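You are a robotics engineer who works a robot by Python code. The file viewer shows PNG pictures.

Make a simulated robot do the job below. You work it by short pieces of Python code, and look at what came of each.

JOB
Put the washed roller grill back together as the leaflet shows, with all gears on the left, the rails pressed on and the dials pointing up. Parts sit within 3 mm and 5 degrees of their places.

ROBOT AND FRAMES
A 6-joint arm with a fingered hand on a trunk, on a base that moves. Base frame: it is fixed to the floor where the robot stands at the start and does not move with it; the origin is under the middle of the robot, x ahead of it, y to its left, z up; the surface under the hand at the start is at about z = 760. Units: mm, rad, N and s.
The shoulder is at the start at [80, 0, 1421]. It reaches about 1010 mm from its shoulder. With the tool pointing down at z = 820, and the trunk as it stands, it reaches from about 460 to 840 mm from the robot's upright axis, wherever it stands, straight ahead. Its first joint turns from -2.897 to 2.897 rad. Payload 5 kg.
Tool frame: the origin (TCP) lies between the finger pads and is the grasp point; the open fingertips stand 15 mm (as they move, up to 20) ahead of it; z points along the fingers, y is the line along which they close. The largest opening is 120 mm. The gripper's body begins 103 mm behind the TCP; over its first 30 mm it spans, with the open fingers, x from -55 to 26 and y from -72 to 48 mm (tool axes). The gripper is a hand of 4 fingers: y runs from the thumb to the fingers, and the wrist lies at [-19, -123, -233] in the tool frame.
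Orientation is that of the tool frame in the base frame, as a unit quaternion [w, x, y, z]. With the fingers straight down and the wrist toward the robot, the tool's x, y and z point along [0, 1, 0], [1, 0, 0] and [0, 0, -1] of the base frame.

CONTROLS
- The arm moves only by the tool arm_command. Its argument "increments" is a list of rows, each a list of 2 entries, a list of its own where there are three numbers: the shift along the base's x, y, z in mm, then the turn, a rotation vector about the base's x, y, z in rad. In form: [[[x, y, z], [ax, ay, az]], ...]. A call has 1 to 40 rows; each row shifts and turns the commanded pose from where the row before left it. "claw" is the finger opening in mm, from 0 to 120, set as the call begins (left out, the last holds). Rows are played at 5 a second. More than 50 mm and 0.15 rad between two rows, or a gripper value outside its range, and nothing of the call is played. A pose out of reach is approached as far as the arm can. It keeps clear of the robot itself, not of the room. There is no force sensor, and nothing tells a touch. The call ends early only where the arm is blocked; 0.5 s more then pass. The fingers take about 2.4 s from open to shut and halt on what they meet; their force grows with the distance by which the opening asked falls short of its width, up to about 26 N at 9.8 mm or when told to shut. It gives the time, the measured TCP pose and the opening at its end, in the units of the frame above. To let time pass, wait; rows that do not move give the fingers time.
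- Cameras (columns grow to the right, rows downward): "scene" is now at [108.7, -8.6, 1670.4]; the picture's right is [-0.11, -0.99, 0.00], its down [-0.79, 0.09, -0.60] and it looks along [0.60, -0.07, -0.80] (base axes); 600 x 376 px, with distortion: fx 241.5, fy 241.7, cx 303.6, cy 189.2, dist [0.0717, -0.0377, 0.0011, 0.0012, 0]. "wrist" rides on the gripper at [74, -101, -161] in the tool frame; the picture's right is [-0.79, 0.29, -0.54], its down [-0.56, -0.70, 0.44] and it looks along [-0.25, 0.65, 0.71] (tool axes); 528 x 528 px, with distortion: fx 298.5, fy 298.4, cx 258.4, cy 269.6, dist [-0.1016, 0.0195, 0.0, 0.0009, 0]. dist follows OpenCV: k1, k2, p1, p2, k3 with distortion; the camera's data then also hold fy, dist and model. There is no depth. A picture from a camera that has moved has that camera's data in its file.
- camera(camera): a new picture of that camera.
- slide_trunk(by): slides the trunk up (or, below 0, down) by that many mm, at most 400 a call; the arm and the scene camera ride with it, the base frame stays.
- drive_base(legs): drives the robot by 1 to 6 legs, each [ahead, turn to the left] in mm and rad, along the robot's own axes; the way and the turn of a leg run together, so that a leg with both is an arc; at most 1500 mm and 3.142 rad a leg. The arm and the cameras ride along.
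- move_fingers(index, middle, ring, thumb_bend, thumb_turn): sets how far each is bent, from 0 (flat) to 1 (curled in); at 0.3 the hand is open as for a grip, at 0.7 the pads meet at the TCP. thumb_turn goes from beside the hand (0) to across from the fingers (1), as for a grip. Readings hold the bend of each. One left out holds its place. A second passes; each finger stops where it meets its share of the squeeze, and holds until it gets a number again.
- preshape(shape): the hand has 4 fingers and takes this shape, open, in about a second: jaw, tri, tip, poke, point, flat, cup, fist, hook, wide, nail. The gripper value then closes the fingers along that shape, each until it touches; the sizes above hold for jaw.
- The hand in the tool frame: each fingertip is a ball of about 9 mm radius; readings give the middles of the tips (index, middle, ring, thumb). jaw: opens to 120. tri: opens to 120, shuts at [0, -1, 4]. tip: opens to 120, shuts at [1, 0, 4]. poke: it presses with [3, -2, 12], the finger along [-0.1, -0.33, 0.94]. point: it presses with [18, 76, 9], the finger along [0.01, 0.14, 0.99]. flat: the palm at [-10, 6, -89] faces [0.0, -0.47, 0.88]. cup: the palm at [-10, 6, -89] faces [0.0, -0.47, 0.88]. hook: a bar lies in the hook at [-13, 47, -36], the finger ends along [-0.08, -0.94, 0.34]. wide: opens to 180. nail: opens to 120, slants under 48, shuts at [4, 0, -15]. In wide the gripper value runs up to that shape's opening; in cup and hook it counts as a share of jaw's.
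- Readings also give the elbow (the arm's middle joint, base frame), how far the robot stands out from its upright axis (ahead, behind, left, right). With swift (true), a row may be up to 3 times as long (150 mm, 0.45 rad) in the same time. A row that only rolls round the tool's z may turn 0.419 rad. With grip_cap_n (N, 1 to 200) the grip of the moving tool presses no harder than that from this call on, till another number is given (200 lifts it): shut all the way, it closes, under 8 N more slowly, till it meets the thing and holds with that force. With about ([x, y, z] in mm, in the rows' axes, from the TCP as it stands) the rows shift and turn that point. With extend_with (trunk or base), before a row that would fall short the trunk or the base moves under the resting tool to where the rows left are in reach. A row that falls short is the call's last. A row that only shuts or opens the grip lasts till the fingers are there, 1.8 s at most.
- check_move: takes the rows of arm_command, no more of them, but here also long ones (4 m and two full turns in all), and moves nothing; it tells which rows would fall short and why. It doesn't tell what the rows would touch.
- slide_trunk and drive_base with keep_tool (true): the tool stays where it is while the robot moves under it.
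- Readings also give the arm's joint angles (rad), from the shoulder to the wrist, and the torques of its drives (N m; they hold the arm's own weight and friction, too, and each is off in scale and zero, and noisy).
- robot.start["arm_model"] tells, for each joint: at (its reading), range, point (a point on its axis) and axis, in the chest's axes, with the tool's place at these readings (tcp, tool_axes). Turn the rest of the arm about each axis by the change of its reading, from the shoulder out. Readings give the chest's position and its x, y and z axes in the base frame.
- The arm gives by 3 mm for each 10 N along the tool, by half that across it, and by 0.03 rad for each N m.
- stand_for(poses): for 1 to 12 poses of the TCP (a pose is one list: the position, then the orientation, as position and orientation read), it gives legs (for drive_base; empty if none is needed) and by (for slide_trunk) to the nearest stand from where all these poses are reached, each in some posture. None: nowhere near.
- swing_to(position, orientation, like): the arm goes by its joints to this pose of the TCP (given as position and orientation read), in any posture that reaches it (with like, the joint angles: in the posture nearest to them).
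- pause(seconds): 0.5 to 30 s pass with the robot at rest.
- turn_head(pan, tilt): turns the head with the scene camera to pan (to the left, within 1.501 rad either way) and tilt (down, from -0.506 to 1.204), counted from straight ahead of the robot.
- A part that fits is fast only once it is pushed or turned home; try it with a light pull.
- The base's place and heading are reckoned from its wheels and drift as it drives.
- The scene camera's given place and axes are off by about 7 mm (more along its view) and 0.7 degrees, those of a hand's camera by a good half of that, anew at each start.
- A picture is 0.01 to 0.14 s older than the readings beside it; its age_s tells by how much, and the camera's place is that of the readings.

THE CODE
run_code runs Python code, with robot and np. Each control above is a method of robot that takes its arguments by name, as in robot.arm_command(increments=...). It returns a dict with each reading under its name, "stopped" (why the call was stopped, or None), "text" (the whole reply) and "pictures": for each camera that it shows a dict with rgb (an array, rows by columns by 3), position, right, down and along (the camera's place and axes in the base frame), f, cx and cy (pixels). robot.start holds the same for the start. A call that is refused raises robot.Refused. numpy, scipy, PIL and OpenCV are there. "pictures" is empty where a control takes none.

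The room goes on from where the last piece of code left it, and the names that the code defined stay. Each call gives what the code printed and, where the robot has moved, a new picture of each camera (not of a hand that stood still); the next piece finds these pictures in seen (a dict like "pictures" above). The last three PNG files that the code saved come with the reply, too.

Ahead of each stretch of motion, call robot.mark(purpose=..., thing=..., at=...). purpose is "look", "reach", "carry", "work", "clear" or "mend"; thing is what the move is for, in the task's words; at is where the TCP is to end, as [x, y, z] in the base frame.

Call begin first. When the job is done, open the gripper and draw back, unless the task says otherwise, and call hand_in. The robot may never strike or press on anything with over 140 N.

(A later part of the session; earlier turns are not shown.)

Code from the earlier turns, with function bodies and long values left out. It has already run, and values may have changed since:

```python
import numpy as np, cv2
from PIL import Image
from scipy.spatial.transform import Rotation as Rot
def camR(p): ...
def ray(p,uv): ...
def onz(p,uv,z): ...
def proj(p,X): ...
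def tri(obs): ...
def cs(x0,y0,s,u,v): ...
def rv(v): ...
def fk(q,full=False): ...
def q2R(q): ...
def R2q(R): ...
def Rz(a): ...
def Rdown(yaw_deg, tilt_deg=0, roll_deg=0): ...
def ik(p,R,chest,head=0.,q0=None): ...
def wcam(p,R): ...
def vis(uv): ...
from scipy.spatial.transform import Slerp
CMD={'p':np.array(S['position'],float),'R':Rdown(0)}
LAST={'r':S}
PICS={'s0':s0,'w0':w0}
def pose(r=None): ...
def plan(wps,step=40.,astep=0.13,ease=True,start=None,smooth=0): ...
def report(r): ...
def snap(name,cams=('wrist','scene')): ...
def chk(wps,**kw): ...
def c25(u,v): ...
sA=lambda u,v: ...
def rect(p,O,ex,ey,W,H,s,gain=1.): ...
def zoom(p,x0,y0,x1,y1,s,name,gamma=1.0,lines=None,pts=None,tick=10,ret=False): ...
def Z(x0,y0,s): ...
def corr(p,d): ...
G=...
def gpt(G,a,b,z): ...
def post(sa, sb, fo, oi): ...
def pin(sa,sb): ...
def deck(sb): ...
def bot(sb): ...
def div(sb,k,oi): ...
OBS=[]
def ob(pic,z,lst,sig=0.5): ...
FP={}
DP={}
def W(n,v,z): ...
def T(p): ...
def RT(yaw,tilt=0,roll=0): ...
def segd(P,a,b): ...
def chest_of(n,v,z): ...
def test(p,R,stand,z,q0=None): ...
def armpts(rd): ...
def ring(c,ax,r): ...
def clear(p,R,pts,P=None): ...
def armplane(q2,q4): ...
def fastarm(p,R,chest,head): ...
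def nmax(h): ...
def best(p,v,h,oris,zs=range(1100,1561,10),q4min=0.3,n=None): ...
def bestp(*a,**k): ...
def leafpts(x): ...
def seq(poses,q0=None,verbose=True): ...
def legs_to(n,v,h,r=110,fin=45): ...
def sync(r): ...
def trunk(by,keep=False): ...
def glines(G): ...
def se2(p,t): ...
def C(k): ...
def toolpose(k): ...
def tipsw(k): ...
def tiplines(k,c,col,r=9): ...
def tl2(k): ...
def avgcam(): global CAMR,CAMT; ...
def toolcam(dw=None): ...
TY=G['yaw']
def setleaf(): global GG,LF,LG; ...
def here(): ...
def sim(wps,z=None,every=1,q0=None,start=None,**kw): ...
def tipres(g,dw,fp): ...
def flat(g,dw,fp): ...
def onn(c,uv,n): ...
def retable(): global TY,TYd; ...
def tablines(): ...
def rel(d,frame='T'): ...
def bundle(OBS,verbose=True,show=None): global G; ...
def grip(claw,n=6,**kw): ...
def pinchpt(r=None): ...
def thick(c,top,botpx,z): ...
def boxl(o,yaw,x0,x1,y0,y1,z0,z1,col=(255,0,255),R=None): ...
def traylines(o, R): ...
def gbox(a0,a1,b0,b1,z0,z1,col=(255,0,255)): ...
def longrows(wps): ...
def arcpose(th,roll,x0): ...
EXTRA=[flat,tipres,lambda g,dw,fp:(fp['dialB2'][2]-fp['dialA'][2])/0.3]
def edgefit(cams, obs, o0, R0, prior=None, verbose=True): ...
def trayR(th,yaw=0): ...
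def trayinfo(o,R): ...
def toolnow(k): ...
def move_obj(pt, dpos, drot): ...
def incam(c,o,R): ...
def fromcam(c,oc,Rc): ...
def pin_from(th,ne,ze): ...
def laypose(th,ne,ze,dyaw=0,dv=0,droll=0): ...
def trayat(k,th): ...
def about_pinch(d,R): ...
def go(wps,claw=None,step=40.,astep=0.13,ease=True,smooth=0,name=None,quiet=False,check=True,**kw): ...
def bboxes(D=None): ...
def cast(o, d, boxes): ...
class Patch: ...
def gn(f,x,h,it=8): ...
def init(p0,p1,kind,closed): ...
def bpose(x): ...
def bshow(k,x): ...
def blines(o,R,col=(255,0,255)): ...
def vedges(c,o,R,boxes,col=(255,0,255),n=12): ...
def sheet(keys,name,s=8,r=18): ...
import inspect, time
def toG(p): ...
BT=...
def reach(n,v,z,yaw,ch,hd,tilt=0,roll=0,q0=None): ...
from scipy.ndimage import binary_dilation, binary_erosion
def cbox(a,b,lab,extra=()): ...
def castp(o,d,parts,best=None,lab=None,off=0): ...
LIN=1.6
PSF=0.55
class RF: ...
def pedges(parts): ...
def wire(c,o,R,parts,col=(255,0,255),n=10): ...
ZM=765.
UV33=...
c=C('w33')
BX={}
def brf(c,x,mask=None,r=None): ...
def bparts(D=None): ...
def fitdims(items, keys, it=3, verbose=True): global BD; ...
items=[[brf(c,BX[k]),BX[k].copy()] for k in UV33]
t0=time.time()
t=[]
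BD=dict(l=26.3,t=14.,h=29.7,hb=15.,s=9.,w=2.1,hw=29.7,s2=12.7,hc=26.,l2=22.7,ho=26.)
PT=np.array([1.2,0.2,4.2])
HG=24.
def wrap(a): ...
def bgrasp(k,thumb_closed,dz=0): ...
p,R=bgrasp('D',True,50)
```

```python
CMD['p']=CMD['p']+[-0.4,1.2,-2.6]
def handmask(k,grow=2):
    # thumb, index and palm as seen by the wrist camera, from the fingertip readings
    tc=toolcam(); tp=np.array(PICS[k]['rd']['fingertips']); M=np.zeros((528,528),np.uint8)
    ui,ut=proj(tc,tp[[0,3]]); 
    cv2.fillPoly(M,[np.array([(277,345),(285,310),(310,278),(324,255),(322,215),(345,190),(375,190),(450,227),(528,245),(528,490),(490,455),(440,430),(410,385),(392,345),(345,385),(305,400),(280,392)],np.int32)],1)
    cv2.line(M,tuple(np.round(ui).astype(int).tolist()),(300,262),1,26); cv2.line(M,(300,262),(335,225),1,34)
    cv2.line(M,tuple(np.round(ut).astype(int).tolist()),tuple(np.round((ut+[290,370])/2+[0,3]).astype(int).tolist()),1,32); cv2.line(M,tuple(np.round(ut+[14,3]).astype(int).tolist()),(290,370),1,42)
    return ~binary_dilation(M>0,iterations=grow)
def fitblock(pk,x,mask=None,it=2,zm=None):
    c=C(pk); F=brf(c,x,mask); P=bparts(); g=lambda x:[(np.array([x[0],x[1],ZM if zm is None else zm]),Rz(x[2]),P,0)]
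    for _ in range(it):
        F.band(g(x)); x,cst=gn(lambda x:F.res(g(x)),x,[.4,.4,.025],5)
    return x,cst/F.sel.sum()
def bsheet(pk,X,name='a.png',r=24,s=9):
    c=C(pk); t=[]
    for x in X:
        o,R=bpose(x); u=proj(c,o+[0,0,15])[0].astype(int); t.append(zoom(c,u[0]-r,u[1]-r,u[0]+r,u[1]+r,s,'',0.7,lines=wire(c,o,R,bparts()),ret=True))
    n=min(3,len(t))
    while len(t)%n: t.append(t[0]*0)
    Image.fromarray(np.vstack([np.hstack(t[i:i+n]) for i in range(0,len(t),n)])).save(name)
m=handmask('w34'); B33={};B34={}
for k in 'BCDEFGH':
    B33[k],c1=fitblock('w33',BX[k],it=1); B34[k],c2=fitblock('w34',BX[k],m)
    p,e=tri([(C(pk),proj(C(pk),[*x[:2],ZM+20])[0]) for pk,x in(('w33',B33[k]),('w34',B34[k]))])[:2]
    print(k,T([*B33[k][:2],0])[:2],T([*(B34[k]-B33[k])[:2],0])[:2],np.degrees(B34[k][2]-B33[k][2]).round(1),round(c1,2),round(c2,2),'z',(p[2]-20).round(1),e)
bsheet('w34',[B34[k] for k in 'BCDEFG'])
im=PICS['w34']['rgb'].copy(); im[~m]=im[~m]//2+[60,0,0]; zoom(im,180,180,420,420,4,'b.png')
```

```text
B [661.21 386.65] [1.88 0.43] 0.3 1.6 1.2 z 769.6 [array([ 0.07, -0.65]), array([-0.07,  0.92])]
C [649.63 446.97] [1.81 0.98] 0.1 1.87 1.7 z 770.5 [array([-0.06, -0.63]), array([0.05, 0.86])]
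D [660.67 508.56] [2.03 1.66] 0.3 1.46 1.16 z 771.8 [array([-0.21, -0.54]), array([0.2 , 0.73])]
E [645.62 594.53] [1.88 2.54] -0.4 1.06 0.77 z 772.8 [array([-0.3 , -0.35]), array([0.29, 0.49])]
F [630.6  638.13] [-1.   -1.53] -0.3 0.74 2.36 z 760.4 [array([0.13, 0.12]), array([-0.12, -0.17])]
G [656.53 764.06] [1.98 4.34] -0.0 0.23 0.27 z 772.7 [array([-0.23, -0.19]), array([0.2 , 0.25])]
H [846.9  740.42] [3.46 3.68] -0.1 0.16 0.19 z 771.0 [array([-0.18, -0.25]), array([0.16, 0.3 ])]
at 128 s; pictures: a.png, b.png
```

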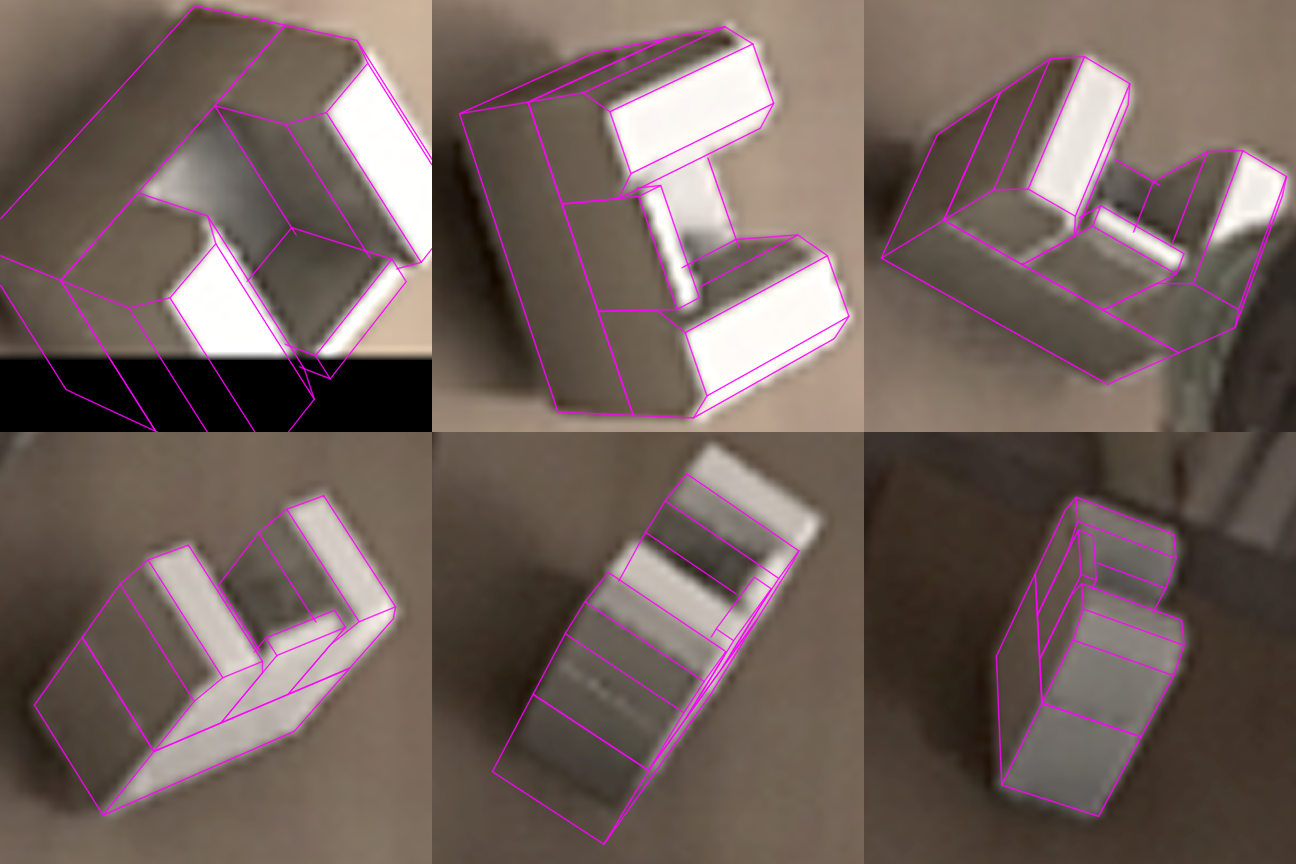

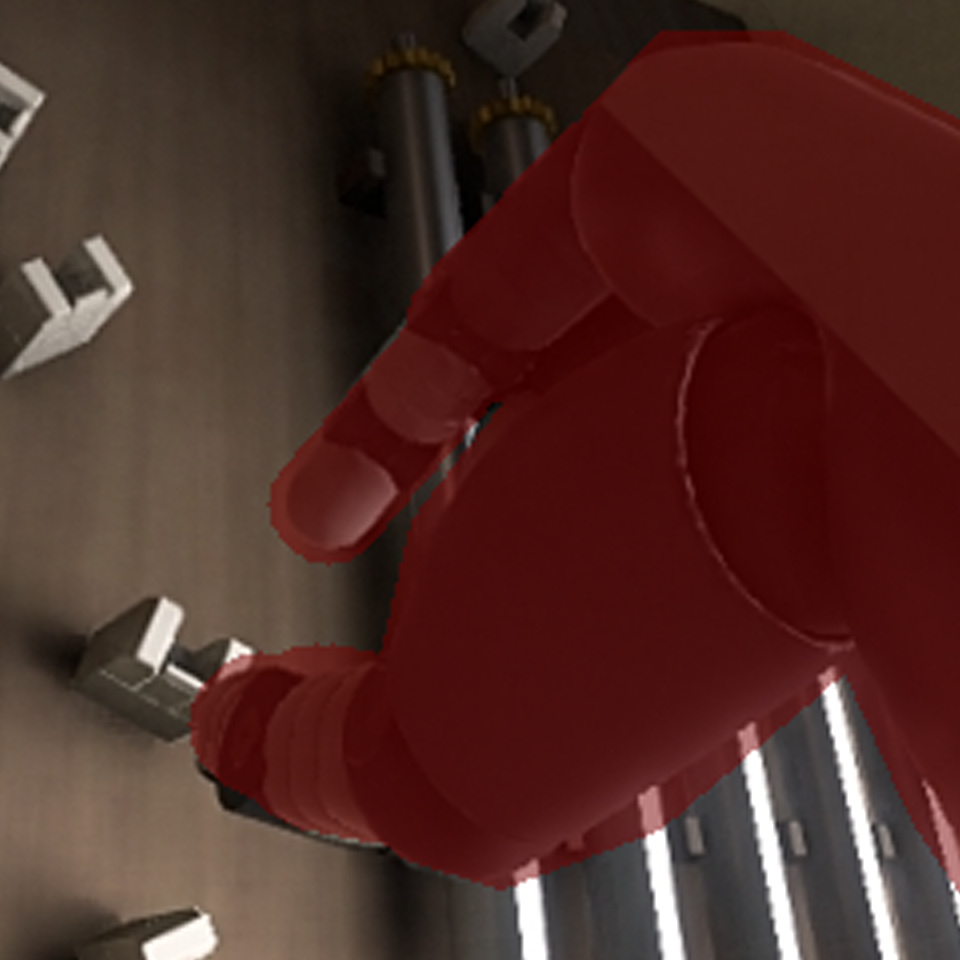

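```python
def fitblock(pk,x,mask=None,it=2,zm=None,coarse=0):
    c=C(pk); F=brf(c,x,mask); P=bparts(); g=lambda x:[(np.array([x[0],x[1],ZM if zm is None else zm]),Rz(x[2]),P,0)]
    if coarse:
        F.sel=F.m>0; best_=[]
        for dx in np.arange(-coarse,coarse+.1,1.5):
            for dy in np.arange(-coarse,coarse+.1,1.5):
                y=x+[dx,dy,0]; r=F.res(g(y)); best_.append((r@r,tuple(y)))
        x=np.array(min(best_)[1])
    for _ in range(it):
        F.band(g(x)); x,cst=gn(lambda x:F.res(g(x)),x,[.4,.4,.025],5)
    return x,cst/F.sel.sum()
B34['F'],c2=fitblock('w34',B33['F']+[2.5,2.2,0],m); print(c2)
B33['I']=BX['I'];B33['J']=BX['J']
BX['A']=np.r_[W(589.5,385,0)[:2],np.radians(-140-90)+TY]
t0=time.time(); B0={};B32={}
for k in 'ABCDHIJ': B0[k],c1=fitblock('w0',BX[k],coarse=4.5,it=1); print(k,T([*(B0[k]-BX[k])[:2],0])[:2],np.degrees(B0[k][2]-BX[k][2]).round(1),round(c1,2))
for k in 'ABCDEFIJ': B32[k],c1=fitblock('w32',BX[k],coarse=4.5,it=1); print(k,T([*(B32[k]-BX[k])[:2],0])[:2],np.degrees(B32[k][2]-BX[k][2]).round(1),round(c1,2))
print(time.time()-t0)
bsheet('w0',list(B0.values()),'a.png',r=18,s=10); bsheet('w32',list(B32.values()),'b.png',r=18,s=10)
```

```text
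0.8474095332158076
A [0.83 0.11] 4.9 1.92
B [1.24 0.58] 0.0 1.67
C [1.05 0.06] 0.2 1.48
D [0.98 0.39] -0.4 1.42
H [1.94 0.71] -0.2 0.21
I [0.86 0.41] -0.1 1.69
J [0.95 0.56] -0.2 1.57
A [1.72 4.43] 4.7 1.74
B [2.38 5.18] -0.1 1.52
C [2.12 4.72] 1.4 1.68
D [2.08 5.06] -2.4 3.11
E [2.73 6.4 ] 0.5 1.44
F [2.45 6.04] -0.1 1.23
I [1.29 3.85] -0.0 2.05
J [1.61 5.02] 0.4 2.31
20.231900930404663
at 128 s; pictures: a.png, b.png
```

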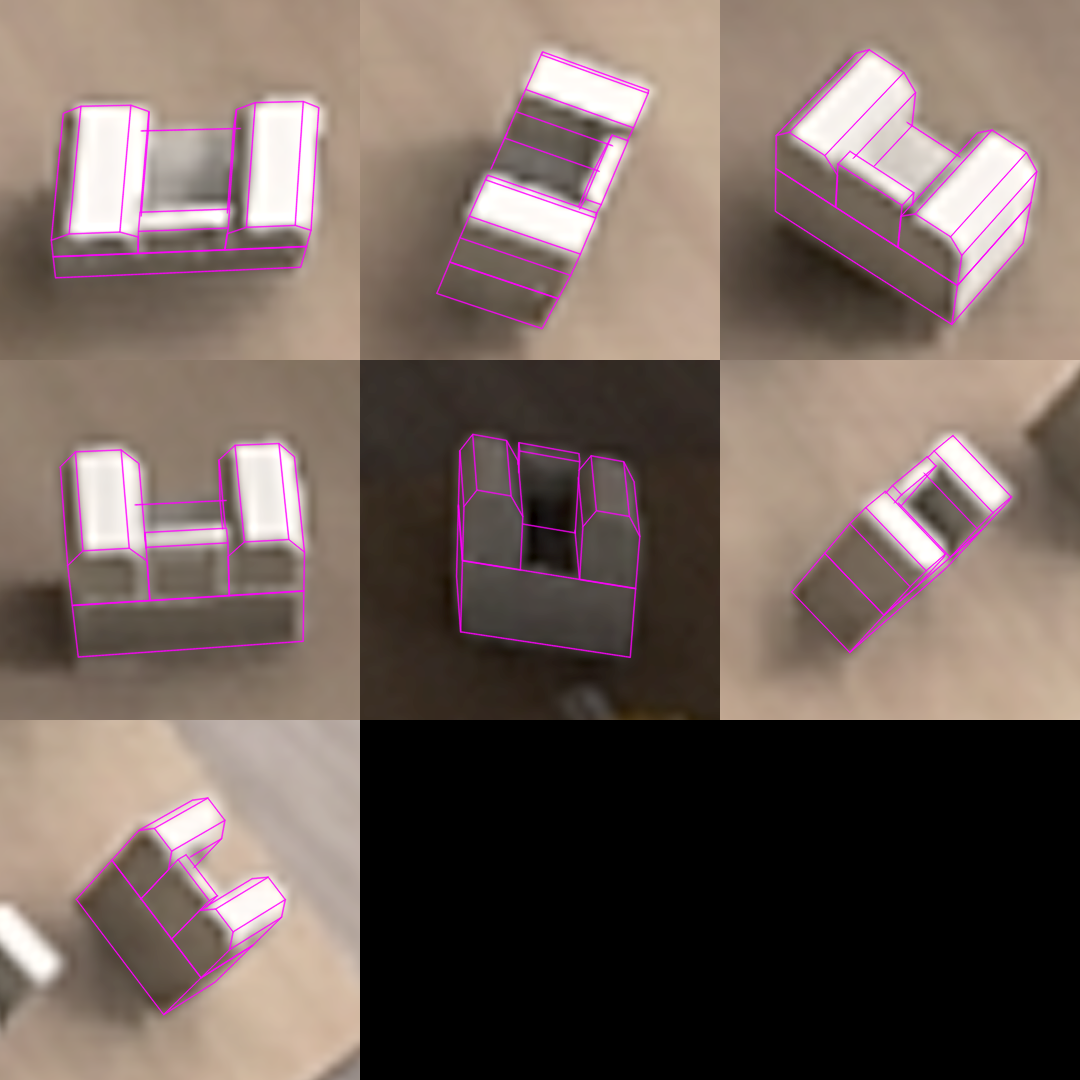

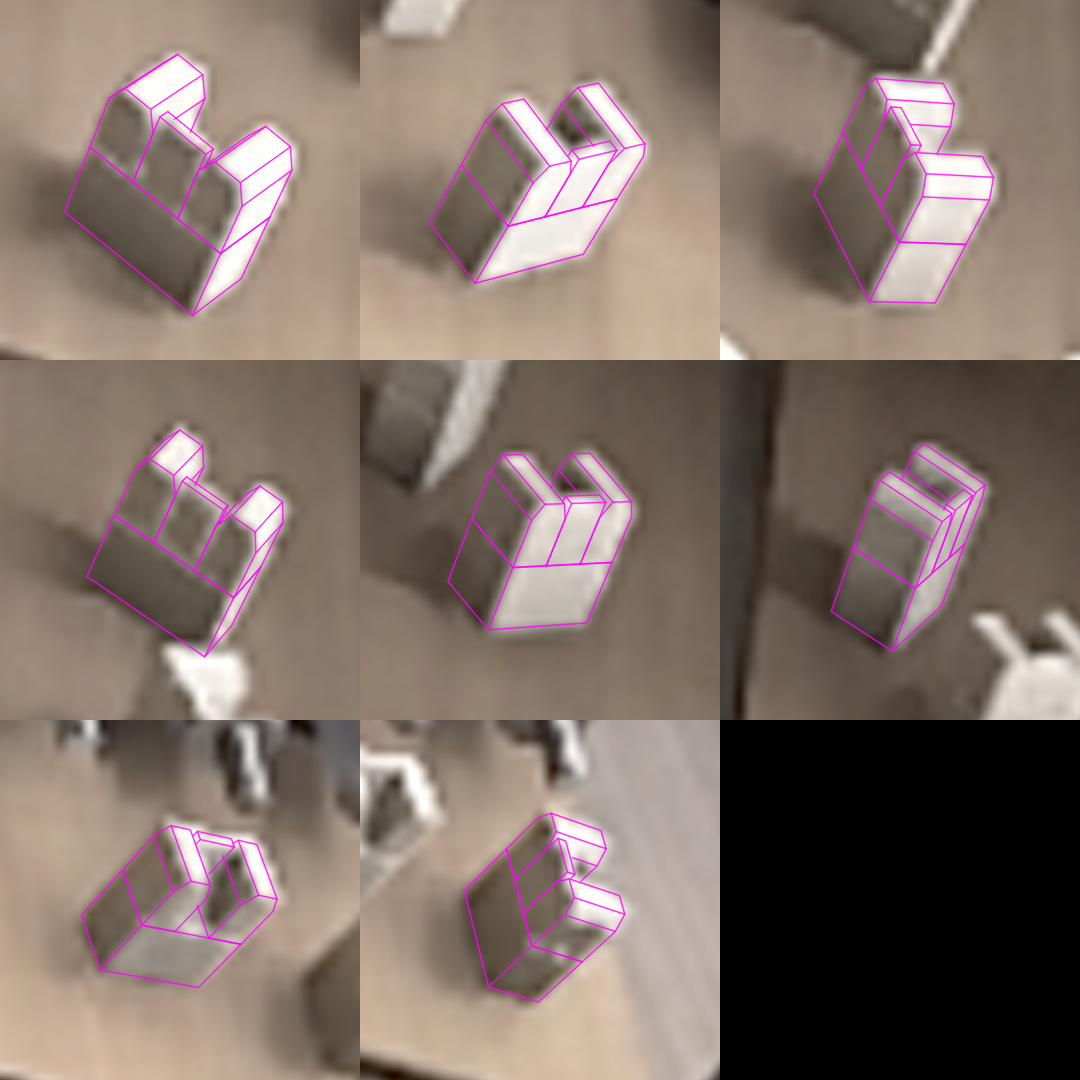

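```python
for pk,Bs in (('w0',B0),('w32',B32),('w33',B33),('w34',B34)):
    for k,x in Bs.items():
        if pk=='w32' and k=='D': continue
        OBS.append((pk,'blk'+k,proj(C(pk),[*x[:2],ZM+20])[0],0.25)); FP.setdefault('blk'+k,np.r_[x[:2],ZM+20])
def flatb(g,dw,fp):
    z=np.array([fp['blk'+k][2] for k in 'ABCDEFGHIJ']); return np.r_[(z-z.mean())/0.15,(z.mean()-20-fp['matL_FR'][2])/0.7]
EXTRA.append(flatb)
t0=time.time(); bundle(OBS,show=['matL','blk']); retable(); print(time.time()-t0)
print({k:(DP[k][:3].round(1),np.degrees(DP[k][3:]).round(2)) for k in ('w0','w32','w33','w34')})
```

```text
cost 109.1 {'gx': 688.7, 'gy': -130.9, 'yaw': -0.2433, 'z0': 767.5, 'A': 104.1, 'Bo': 164.4, 'Bi': 137.3, 'PL': 17.9, 'zp': 877.3, 'zpin': 884.8, 'zd': 819.6, 'zw': 861.7, 'pitch': 36.0, 'pa': 28.9, 'pb': 15.3}
sd [1.33 1.19 0.   1.43 0.28 0.36 0.31 0.26 1.21 1.23 1.35 1.23 0.15 0.49 0.23]
dw [ 0.16 -1.18 -8.5 ] [-0.28 -0.15  0.43] sd [0.44 0.46 1.17] [0.08 0.08 0.1 ]
ds [3.85 0.78 0.49] [-0.31  0.28  0.58]
SE {0: (array([ 4.08, -6.  ]), np.float64(-0.24)), 1: (array([ 0.54, -8.35]), np.float64(0.91)), 2: (array([ 0.8 , -5.14]), np.float64(0.44)), 3: (array([-0.16, -4.15]), np.float64(0.39)), 4: (array([0., 0.]), np.float64(0.0))}
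s0 0.27 1.2@25 | s3 0.36 1.0@3 | s33 0.36 0.7@4 | s8 0.31 0.8@4 | w0 0.52 1.7@25 | w1 0.38 1.3@36 | w2 0.31 0.4@2 | w22 0.11 0.2@6 | w23 0.24 0.4@0 | w24 0.32 0.5@0 | w3 0.27 0.7@12 | w32 0.31 1.7@27 | w33 0.10 0.3@1 | w34 0.05 0.1@6 | w4 0.22 0.5@5 | w5 0.15 0.3@2 | w8 0.20 0.5@2
blkA [665.28 231.52 789.16] T [589.39 385.77 789.16] sd [1.01 0.91 1.41]
blkB [734.63 216.47 789.16] T [660.32 387.97 789.16] sd [1.02 0.84 1.4 ]
blkC [738.03 277.12 789.16] T [648.92 447.63 789.16] sd [1.05 0.82 1.41]
blkD [763.43 333.56 789.15] T [659.9  508.54 789.15] sd [1.12 0.84 1.41]
blkE [769.67 419.7  789.17] T [645.08 593.63 789.17] sd [1.23 0.98 1.41]
blkF [765.79 465.18 789.17] T [630.31 636.82 789.17] sd [1.28 1.09 1.41]
blkG [820.81 579.83 789.15] T [655.91 761.38 789.15] sd [1.57 1.48 1.41]
blkH [997.89 511.47 789.14] T [844.28 737.95 789.14] sd [1.91 1.31 1.41]
blkI [887.51 145.1  789.13] T [825.93 355.75 789.13] sd [1.24 0.97 1.41]
blkJ [933.52 119.74 789.19] T [876.72 342.29 789.19] sd [1.33 1.06 1.41]
matL_BR [952.47  70.56 766.6 ] T [907.02 299.17 766.6 ] sd [1.65 1.37 1.5 ]
matL_FL [815.54 634.87 766.46] T [637.47 813.51 766.46] sd [2.15 3.03 2.99]
matL_FR [625.33 217.81 766.99] T [553.95 362.79 766.99] sd [1.14 1.18 1.46]
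TY -13.941076403646866 grill [699.94  38.88   0.  ] chest [ 157.46  409.6  1432.1 ]
23.124122858047485
{'w0': (array([ 0.4, -0.2, -0.1]), array([0.04, 0.  , 0.02])), 'w32': (array([-0. ,  0.4,  0.6]), array([0.  , 0.07, 0.02])), 'w33': (array([ 0.1, -0.3,  0.5]), array([ 0.05, -0.01,  0.05])), 'w34': (array([-0.4,  0.7,  0.1]), array([-0.01,  0.02,  0.  ]))}
at 128 s; pictures: none, as the robot has not moved
```

```python
ZM=769.2
for k in 'ABCDEFGHIJ':
    ys=[Bs[k][2]+0 for Bs in (B0,B33,B34) if k in Bs]; BX[k]=np.r_[FP['blk'+k][:2],np.mean(ys)]; bshow(k,BX[k])
def toolc(k):
    # tool pose that agrees with the calibrated camera of picture k
    c=C(k); tc=toolcam(); R=camR(c)@camR(tc).T; return c['position']-R@tc['position'],R
p,R=toolc('w34'); print('tool by picture',p-CMD['p'],np.degrees(Rot.from_matrix(R@CMD['R'].T).as_rotvec()))
p,R=bgrasp('D',True)
go([(p+[0,0,22],R),(p,R)],step=18,name='35')
c=C('w35'); o,Rb=bpose(BX['D']); print(LAST['r']['fingertips'])
zoom(c,190,270,320,400,9,'a.png',0.7,lines=wire(c,o,Rb,bparts())+tiplines('w35',c,(0,255,0)))
```

```text
A [589.91 384.98] closed face heading -135.2
B [660.84 387.08] closed face heading -64.7
C [649.52 446.76] closed face heading -168.1
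D [660.58 507.66] closed face heading -122.9
E [645.88 592.77] closed face heading -62.3
F [631.16 635.98] closed face heading -32.0
G [656.93 760.51] closed face heading 177.8
H [845.27 736.81] closed face heading 57.2
I [826.41 354.65] closed face heading 87.7
J [877.18 341.12] closed face heading 169.6
tool by picture [ 0.39 -1.78 -1.35] [-0.2   0.05 -0.04]
t 129.6 pos [764.4 330.8 796. ] err [ 0.3  -1.74 -1.4 ] aerr deg [ 0.    0.   -0.17] w 28.0 stop None
  q [0.009, -0.019, 0.0, 1.721, 0.553, -1.368, -1.051] tq [0.73, 10.66, -0.69, 8.85, 1.04, 0.36, 0.14] chest [251.8, 359.5, 1432.0] elbow [358.7, 329.6, 1021.3]
[[0.7, 23.9, 4.5], [-10.8, -5.0, -56.2], [-33.6, -7.9, -65.2], [-0.1, -24.0, 3.4]]
at 130 s; pictures: scene, wrist, a.png
```

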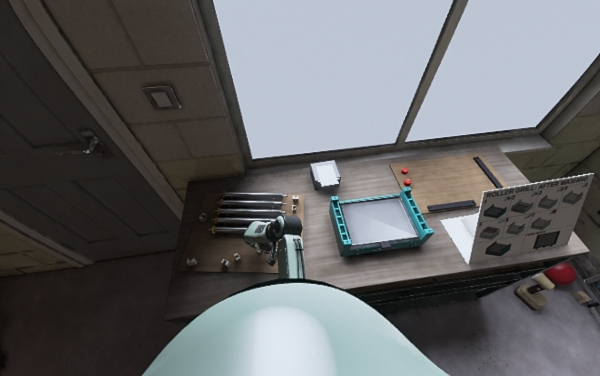

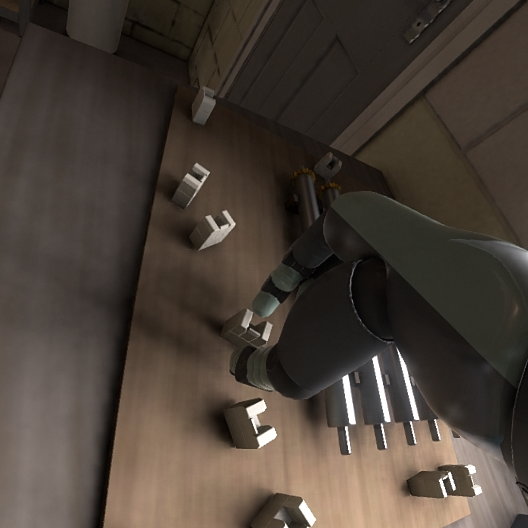

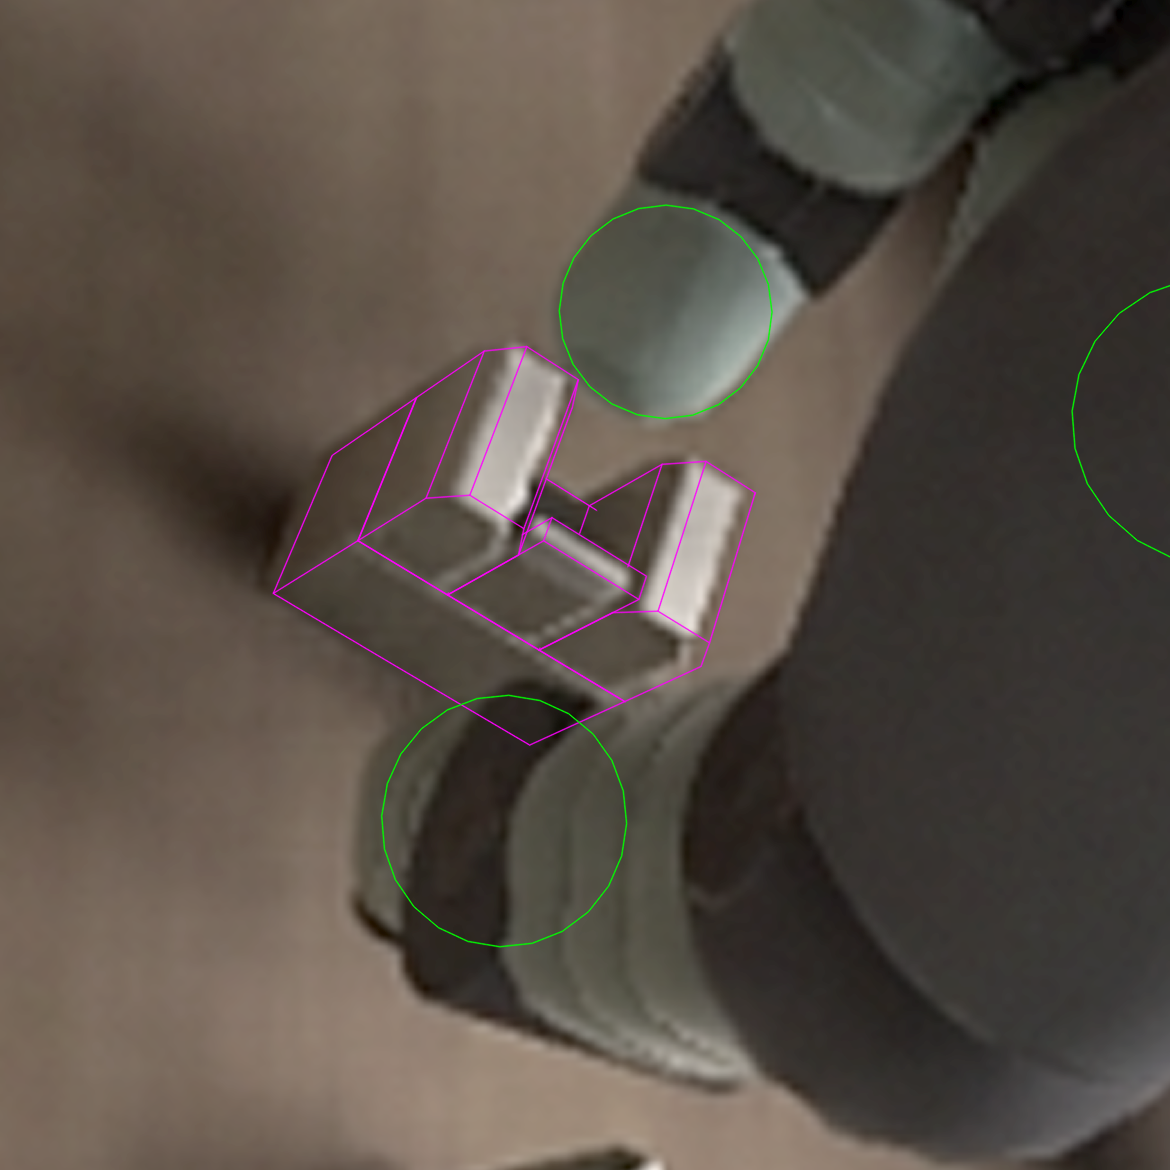

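```python
m=handmask('w35'); B35={}
for k in 'CDEFGH':
    B35[k],c2=fitblock('w35',BX[k],m,coarse=1.5 if k in 'FD' else 0,it=1); print(k,T([*(B35[k]-BX[k])[:2],0])[:2],np.degrees(B35[k][2]-BX[k][2]).round(1),round(c2,2))
    OBS.append(('w35','blk'+k,proj(C('w35'),[*B35[k][:2],ZM+20])[0],0.25))
bundle(OBS,show=['blkD','blkC'])
p,R=toolc('w35'); print('tool',p-CMD['p'],'grip point in tool',R.T@(FP['blkD']+[0,0,4]-p), 'DP',DP['w35'])
```

```text
C [-1.27  0.41] -0.2 1.6
D [-1.31  0.2 ] -0.1 0.86
E [-1.45 -0.  ] 0.2 0.76
F [-1.4  -0.19] 0.1 1.05
G [-1.29 -0.57] -0.9 0.3
H [-1.9  -0.42] -1.2 0.24
cost 109.8 {'gx': 688.5, 'gy': -130.9, 'yaw': -0.2431, 'z0': 767.4, 'A': 104.1, 'Bo': 164.5, 'Bi': 137.3, 'PL': 17.9, 'zp': 877.2, 'zpin': 884.6, 'zd': 819.4, 'zw': 861.6, 'pitch': 36.0, 'pa': 28.9, 'pb': 15.3}
sd [1.28 1.1  0.   1.41 0.28 0.35 0.31 0.26 1.19 1.21 1.33 1.21 0.15 0.49 0.23]
dw [ 0.19 -1.19 -8.48] [-0.28 -0.16  0.43] sd [0.43 0.46 1.17] [0.08 0.08 0.1 ]
ds [3.9  0.79 0.32] [-0.31  0.27  0.58]
SE {0: (array([ 3.79, -5.99]), np.float64(-0.24)), 1: (array([ 0.31, -8.47]), np.float64(0.91)), 2: (array([ 0.6 , -5.18]), np.float64(0.44)), 3: (array([-0.48, -4.2 ]), np.float64(0.39)), 4: (array([0., 0.]), np.float64(0.0))}
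s0 0.27 1.2@25 | s3 0.36 1.0@3 | s33 0.37 0.7@4 | s8 0.31 0.8@4 | w0 0.52 1.7@25 | w1 0.38 1.3@36 | w2 0.31 0.4@2 | w22 0.11 0.2@6 | w23 0.24 0.4@0 | w24 0.32 0.5@0 | w3 0.27 0.7@12 | w32 0.31 1.7@27 | w33 0.10 0.3@1 | w34 0.06 0.1@6 | w35 0.04 0.1@2 | w4 0.22 0.5@5 | w5 0.15 0.3@2 | w8 0.19 0.5@2
blkC [737.79 277.32 788.94] T [649.24 446.9  788.94] sd [0.97 0.69 1.35]
blkD [763.2  333.77 788.93] T [660.3  507.81 788.93] sd [1.05 0.71 1.35]
tool [ 0.21 -2.51 -1.11] grip point in tool [3.51 1.73 3.36] DP [0.69 0.12 0.03 0.   0.   0.  ]
at 130 s; pictures: none, as the robot has not moved
```

```python
d=R@(R.T@(FP['blkD']+[0,0,4]-p)-[1.0,0.2,4.2]); CMD['p']=CMD['p']+[0.3,-1.9,-1.2]; ZM=768.9
for k in 'ABCDEFGHIJ': BX[k][:2]=FP['blk'+k][:2]
go([(CMD['p']+d,None)],quiet=True)
grip(0,1,grip_cap_n=12); snap('36',('wrist',))
robot.mark(purpose='carry',thing='left bearing block 1',at=gpt(G,-72,150.8,880).tolist())
go([(rel([0,0,12]),None),(rel([0,-15,60]),None)],step=25,name='37')
print(LAST['r']['fingertips'])
a=zoom(C('w36'),200,280,300,390,7,'',0.7,lines=tiplines('w36',C('w36'),(0,255,0)),ret=True); b=zoom(C('w37'),200,280,300,390,7,'',0.7,ret=True); Image.fromarray(np.hstack([a,b])).save('a.png')
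```

```text
t 131.6 pos [764.4 334.5 798.3] err [0.58 0.98 1.26] aerr deg [-0.15 -0.06 -0.17] w 8.3 stop None
  q [0.0, -0.023, 0.0, 1.73, 0.55, -1.367, -1.044] tq [0.86, 11.09, -0.34, 8.7, 0.97, 0.28, 0.17] chest [251.5, 359.6, 1432.0] elbow [353.7, 326.2, 1025.2]
  tips [[2.2, 10.3, 4.5], [-10.7, -3.6, -61.4], [-32.7, -8.1, -71.4], [1.1, -12.2, 2.4]] bend [0.69, 0.96, 0.98, 0.67, 1.0]
t 132.7 pos [760.7 319.3 857.3] err [0.49 0.33 0.26] aerr deg [-0.05 -0.11 -0.17] w 6.6 stop None
  q [0.04, -0.005, 0.0, 1.883, 0.552, -1.532, -0.988] tq [0.55, 12.21, -0.43, 8.64, 1.09, 0.52, 0.2] chest [251.6, 359.5, 1432.0] elbow [362.0, 326.7, 1023.9]
[[3.4, 8.8, 4.0], [-11.2, -2.6, -69.6], [-32.6, -5.2, -77.7], [-0.1, -11.6, 2.1]]
at 133 s; pictures: scene, wrist, a.png
```

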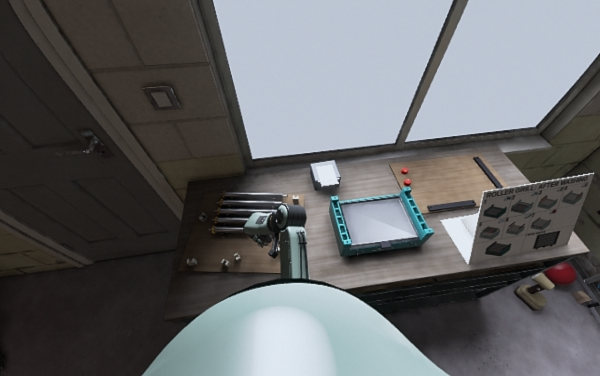

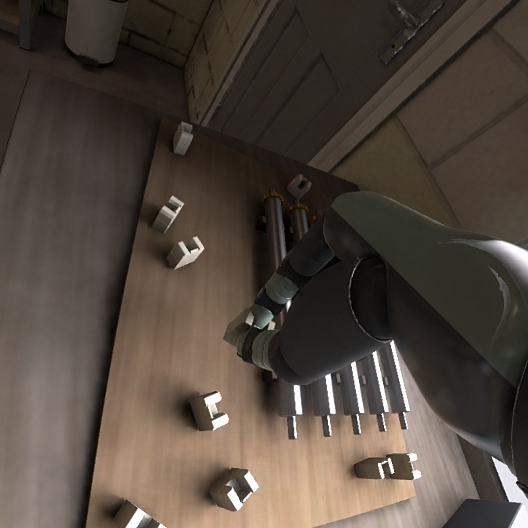

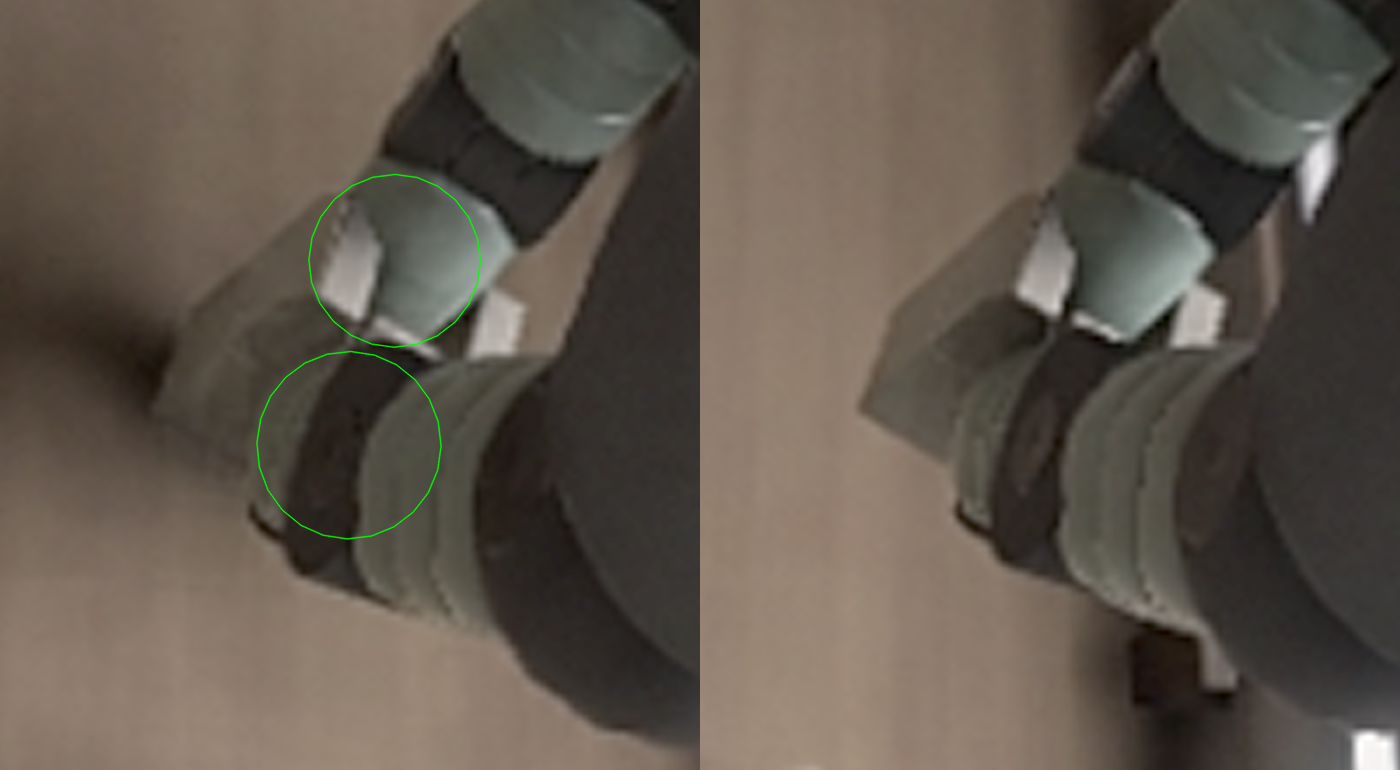

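```python
def polymask(polys,grow=1):
    M=np.zeros((528*4,528*4),np.uint8)
    for P in polys: cv2.fillPoly(M,[np.round((np.array(P,float)+0.5)*4).astype(np.int32)],1)
    M=cv2.resize(M.astype(np.float32),(528,528),interpolation=cv2.INTER_AREA)>0.2
    return ~(binary_dilation(M,iterations=grow) if grow else M)
z=Z(100,280,7)
MI=polymask([[z(*q) for q in [(1045,200),(1078,250),(1068,310),(1125,338),(1178,290),(1215,255),(1300,170),(1400,0),(1150,0),(1075,155)]],
 [z(*q) for q in [(1055,338),(1125,348),(1250,348),(1250,250),(1400,150),(1400,770),(1100,620),(950,530),(950,440),(977,385),(1022,352)]]],1)
def tcam(k):
    tc=toolcam(); tc['rgb']=PICS[k]['rgb']; return tc
def inhand(k,o0,R0,mask,sd=(2,1.5,1,3,3,3),parts=None,it=3,name='a.png',box=None):
    tc=tcam(k); P=parts or bparts(); u=proj(tc,[o0+R0@[i*15,j*8,z] for i in(-1,1) for j in(-1,1) for z in(0,31)]); F=RF(tc,box or [*(u.min(0)-8),*(u.max(0)+9)],mask,ss=4)
    cen=o0+R0@[0,0,20]; sd=np.array(sd,float)
    def pz(x): R=rv(np.radians(x[3:]))@R0; return cen+x[:3]-R@[0,0,20],R
    g=lambda x:[(*pz(x),P,0)]; x=np.zeros(6); h=np.array([.3,.3,.3,1.2,1.2,1.2]); f=lambda x:np.r_[F.res(g(x),sc=0.03)*0.35,x/sd]
    for _ in range(it):
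        F.band(g(x),r=2); x,cst=gn(f,x,h,5)
    J=np.array([(f(x+np.eye(6)[i]*h[i])-f(x-np.eye(6)[i]*h[i]))/2/h[i] for i in range(6)]).T
    o,R=pz(x); print('dx',x.round(2),'sd',np.sqrt(np.diag(np.linalg.inv(J.T@J))).round(2),'cost',round(cst/F.sel.sum(),2),'bottom',o.round(2))
    if name:
        a,b=F.show(g(x),z=10); x0,y0,x1,y1=F.box; w=zoom(tc,x0-.45,y0-.45,x1-.45+.01,y1-.45+.01,10,'',0.7,lines=wire(tc,o,R,P),ret=True)
        Image.fromarray(np.hstack([w[:a.shape[0]],b])).save(name)
    return o,R
RBT=np.array([[1,0,0],[0,-1,0],[0,0,-1.]])  # thumb on the closed face
RBF=np.array([[-1,0,0],[0,1,0],[0,0,-1.]])
p36,R36=toolc('w36'); print('expected bottom',R36.T@(np.r_[BX['D'][:2],ZM]-p36))
oH,RH=inhand('w37',np.array([1.5,2.5,28.2]),RBT,MI,sd=(3,3,1,4,4,4))
```

```text
expected bottom [ 0.7   0.15 30.09]
dx [-0.85  1.57  0.12  9.33 -1.32  0.04] sd [0.19 0.29 0.4  0.33 0.28 0.37] cost 0.19 bottom [ 0.2   0.83 28.05]
at 133 s; pictures: a.png
```

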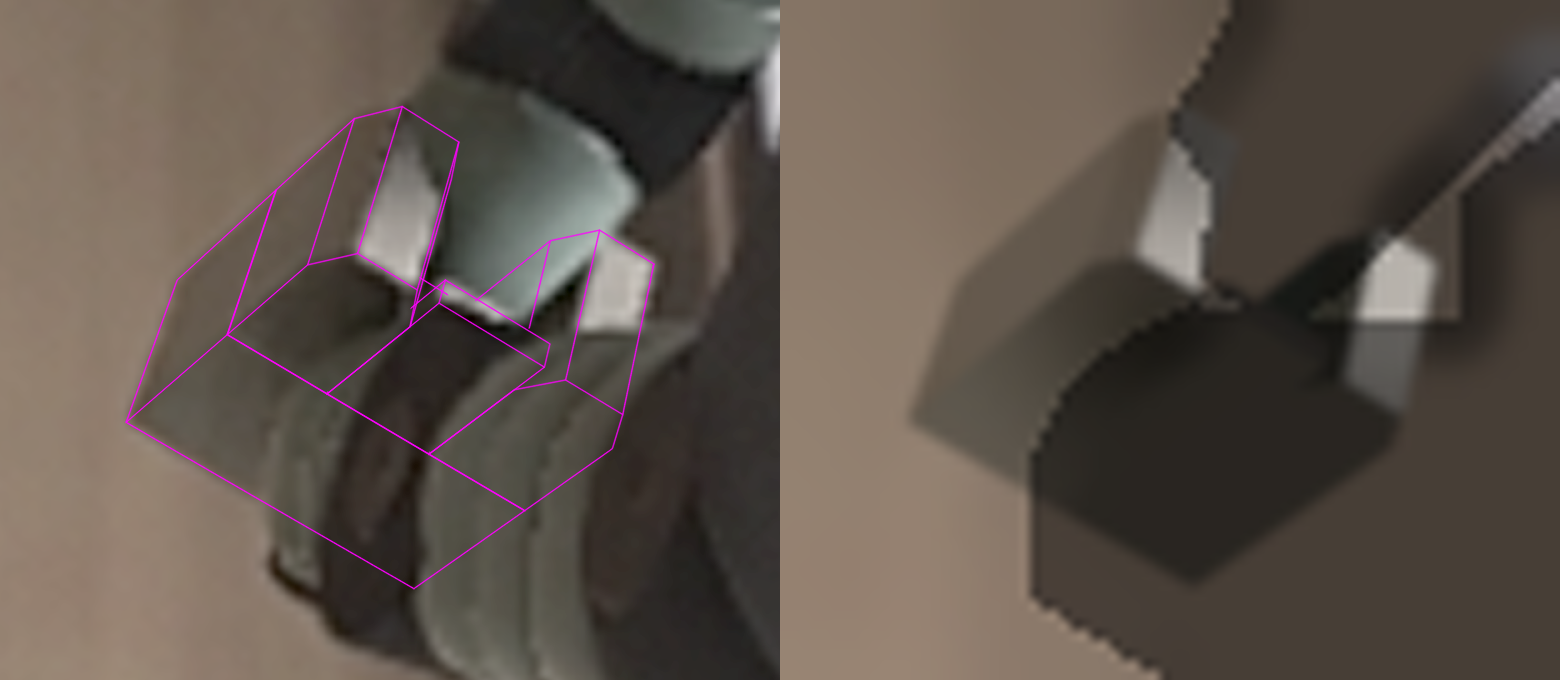

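```python
items=[]
for pk,ks in (('w34','BCDEF'),('w35','CDEF'),('w37','BCEF')):
    m=handmask(pk)
    for k in ks:
        x,cst=fitblock(pk,BX[k],m,coarse=1.5 if pk=='w37' else 0,it=1); items.append([brf(C(pk),x,m),x]); print(pk,k,T([*(x-BX[k])[:2],0])[:2],round(cst,2))
        if pk=='w37': OBS.append((pk,'blk'+k,proj(C(pk),[*x[:2],ZM+20])[0],0.25))
src=inspect.getsource(fitdims).replace('-1.4*','-0.9*').replace('1.4*g','0.9*g'); exec(src)
fitdims(items,list(BD),4)
```

```text
w34 B [-0.11 -0.01] 1.19
w34 C [-0.04  0.03] 1.56
w34 D [ 0.11 -0.03] 1.13
w34 E [-0.12  0.04] 0.8
w34 F [ 0.11 -0.05] 0.93
w35 C [ 0.03 -0.04] 1.54
w35 D [0.03 0.  ] 0.84
w35 E [-0.03  0.05] 0.73
w35 F [0.01 0.05] 1.01
w37 B [-0.31  0.21] 1.15
w37 C [-0.34  0.48] 1.37
w37 E [-0.42  0.5 ] 0.96
w37 F [-0.39  0.52] 0.93
19377 {'l': 26.3, 't': 13.7, 'h': 29.4, 'hb': 15.4, 's': 8.9, 'w': 1.7, 'hw': 29.6, 's2': 12.5, 'hc': 26.1, 'l2': 22.5, 'ho': 26.1}
17642 {'l': 26.3, 't': 13.7, 'h': 29.4, 'hb': 15.4, 's': 9.0, 'w': 1.9, 'hw': 29.6, 's2': 12.6, 'hc': 26.0, 'l2': 22.5, 'ho': 26.0}
17364 {'l': 26.3, 't': 13.6, 'h': 29.4, 'hb': 15.4, 's': 9.0, 'w': 1.8, 'hw': 29.6, 's2': 12.6, 'hc': 26.1, 'l2': 22.5, 'ho': 26.0}
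17303 {'l': 26.3, 't': 13.6, 'h': 29.4, 'hb': 15.4, 's': 9.0, 'w': 1.8, 'hw': 29.6, 's2': 12.6, 'hc': 26.1, 'l2': 22.5, 'ho': 26.0}
at 133 s; pictures: none, as the robot has not moved
```

```python
oH,RH=inhand('w37',oH,RH,MI,sd=(2,2,1,4,4,4),name=None); print(np.degrees(Rot.from_matrix(RH@RBT.T).as_rotvec()))
def pocket(sb,k,dz=0):
    return gpt(G,(k-2)*G['pitch'],sb*(G['Bo']+G['Bi'])/2,G['zw']+dz),Rz(G['yaw']+(0 if sb>0 else np.pi))
def toolfor(o,R,oH,RH):
    Rt=R@RH.T; return o-Rt@oH,Rt
p,R=toolfor(*pocket(1,0,22),oH,RH); print(T(p))
mid=(W(650,300,912),Slerp([0,1],Rot.from_matrix([CMD['R'],R]))(0.68).as_matrix())
wp=[mid,(p+[0,0,4],R),(p,R)]
sim(wp,step=45,astep=0.145,smooth=1)
go(wp,step=45,astep=0.14,smooth=1,name='38')
print(LAST['r']['fingertips'])
c=C('w38'); pt,Rt=toolc('w38')
zoom(c,100,200,320,420,6,'a.png',0.7,lines=glines(G)+wire(c,pt+Rt@oH,Rt@RH,bparts(),(0,255,0)))
```

```text
dx [ 0.3  -0.43 -1.04  0.23 -0.09 -0.74] sd [0.18 0.26 0.36 0.34 0.3  0.38] cost 0.19 bottom [ 0.43  0.32 26.99]
[ 9.56 -1.47 -0.69]
[626.62 194.55 910.1 ]
20 rows; max err 0.0 leaf 430 grill 66 elbow z 1023 qmin [ 0.01 -0.23  1.91 -0.81 -1.73 -0.94] qmax [ 0.11  0.    2.18  0.54 -1.22  1.22] end [ 0.11  0.    1.96 -0.81 -1.73  1.22]
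t 136.9 pos [656.8  39.4 912.4] err [1.77 1.55 2.3 ] aerr deg [ 0.25 -0.08 -0.02] w 6.6 stop None
  q [0.108, 0.007, 0.0, 1.963, -0.812, -1.737, 1.213] tq [1.32, 11.53, -0.26, 8.48, -1.48, 0.54, 0.19] chest [251.7, 359.3, 1432.0] elbow [366.5, 323.7, 1026.6]
[[3.4, 8.8, 4.0], [-11.2, -2.6, -69.6], [-32.6, -5.2, -77.7], [-0.1, -10.5, 3.2]]
at 137 s; pictures: scene, wrist, a.png
```

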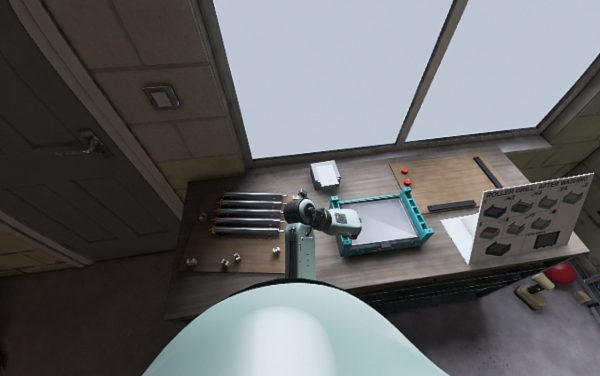

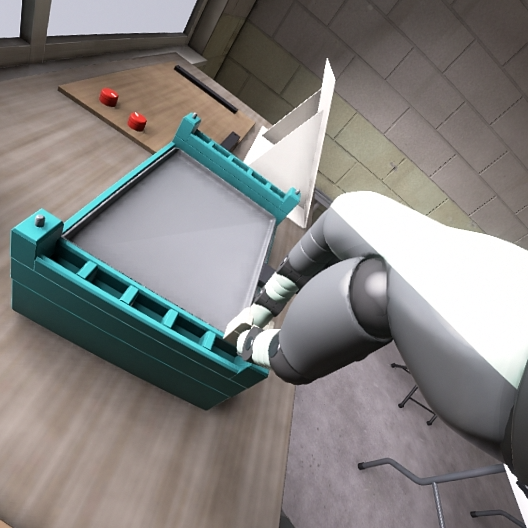

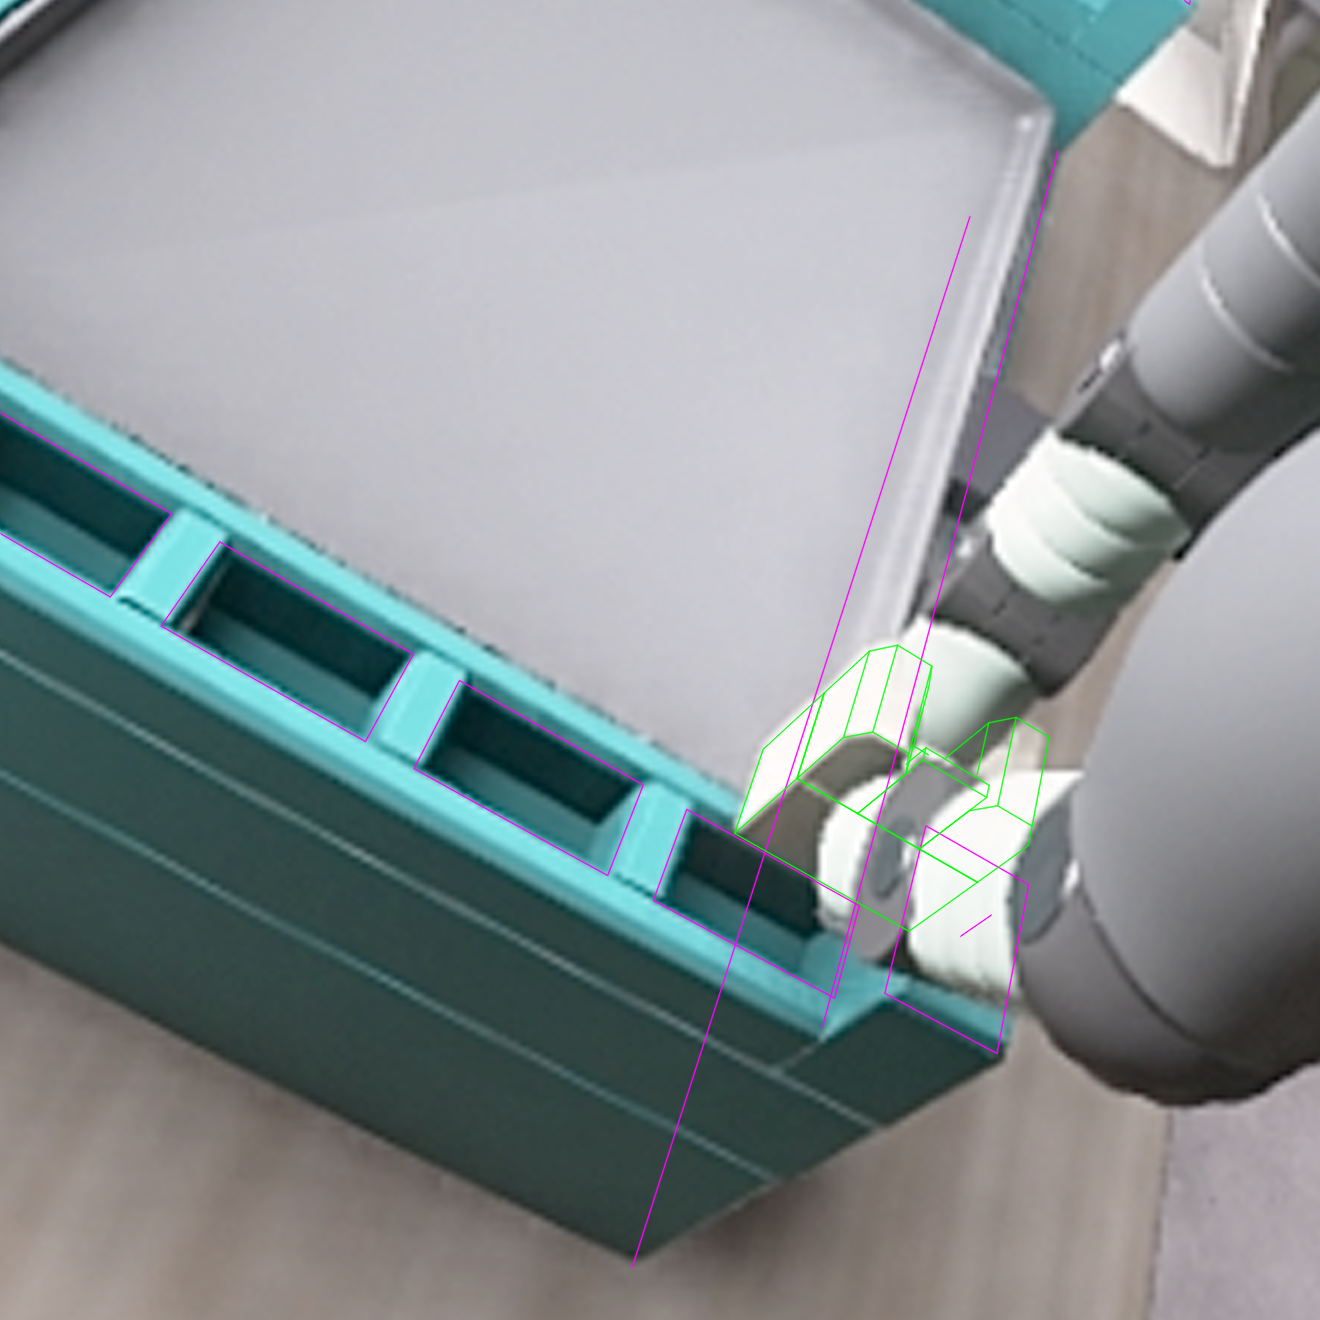

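```python
zoom(c,0,200,130,330,11,'a.png',0.8)
zoom(c,130,280,290,420,9,'b.png',0.8)
zoom(c,160,100,310,230,9,'c.png',0.8)
```

```text
at 137 s; pictures: a.png, b.png, c.png
```

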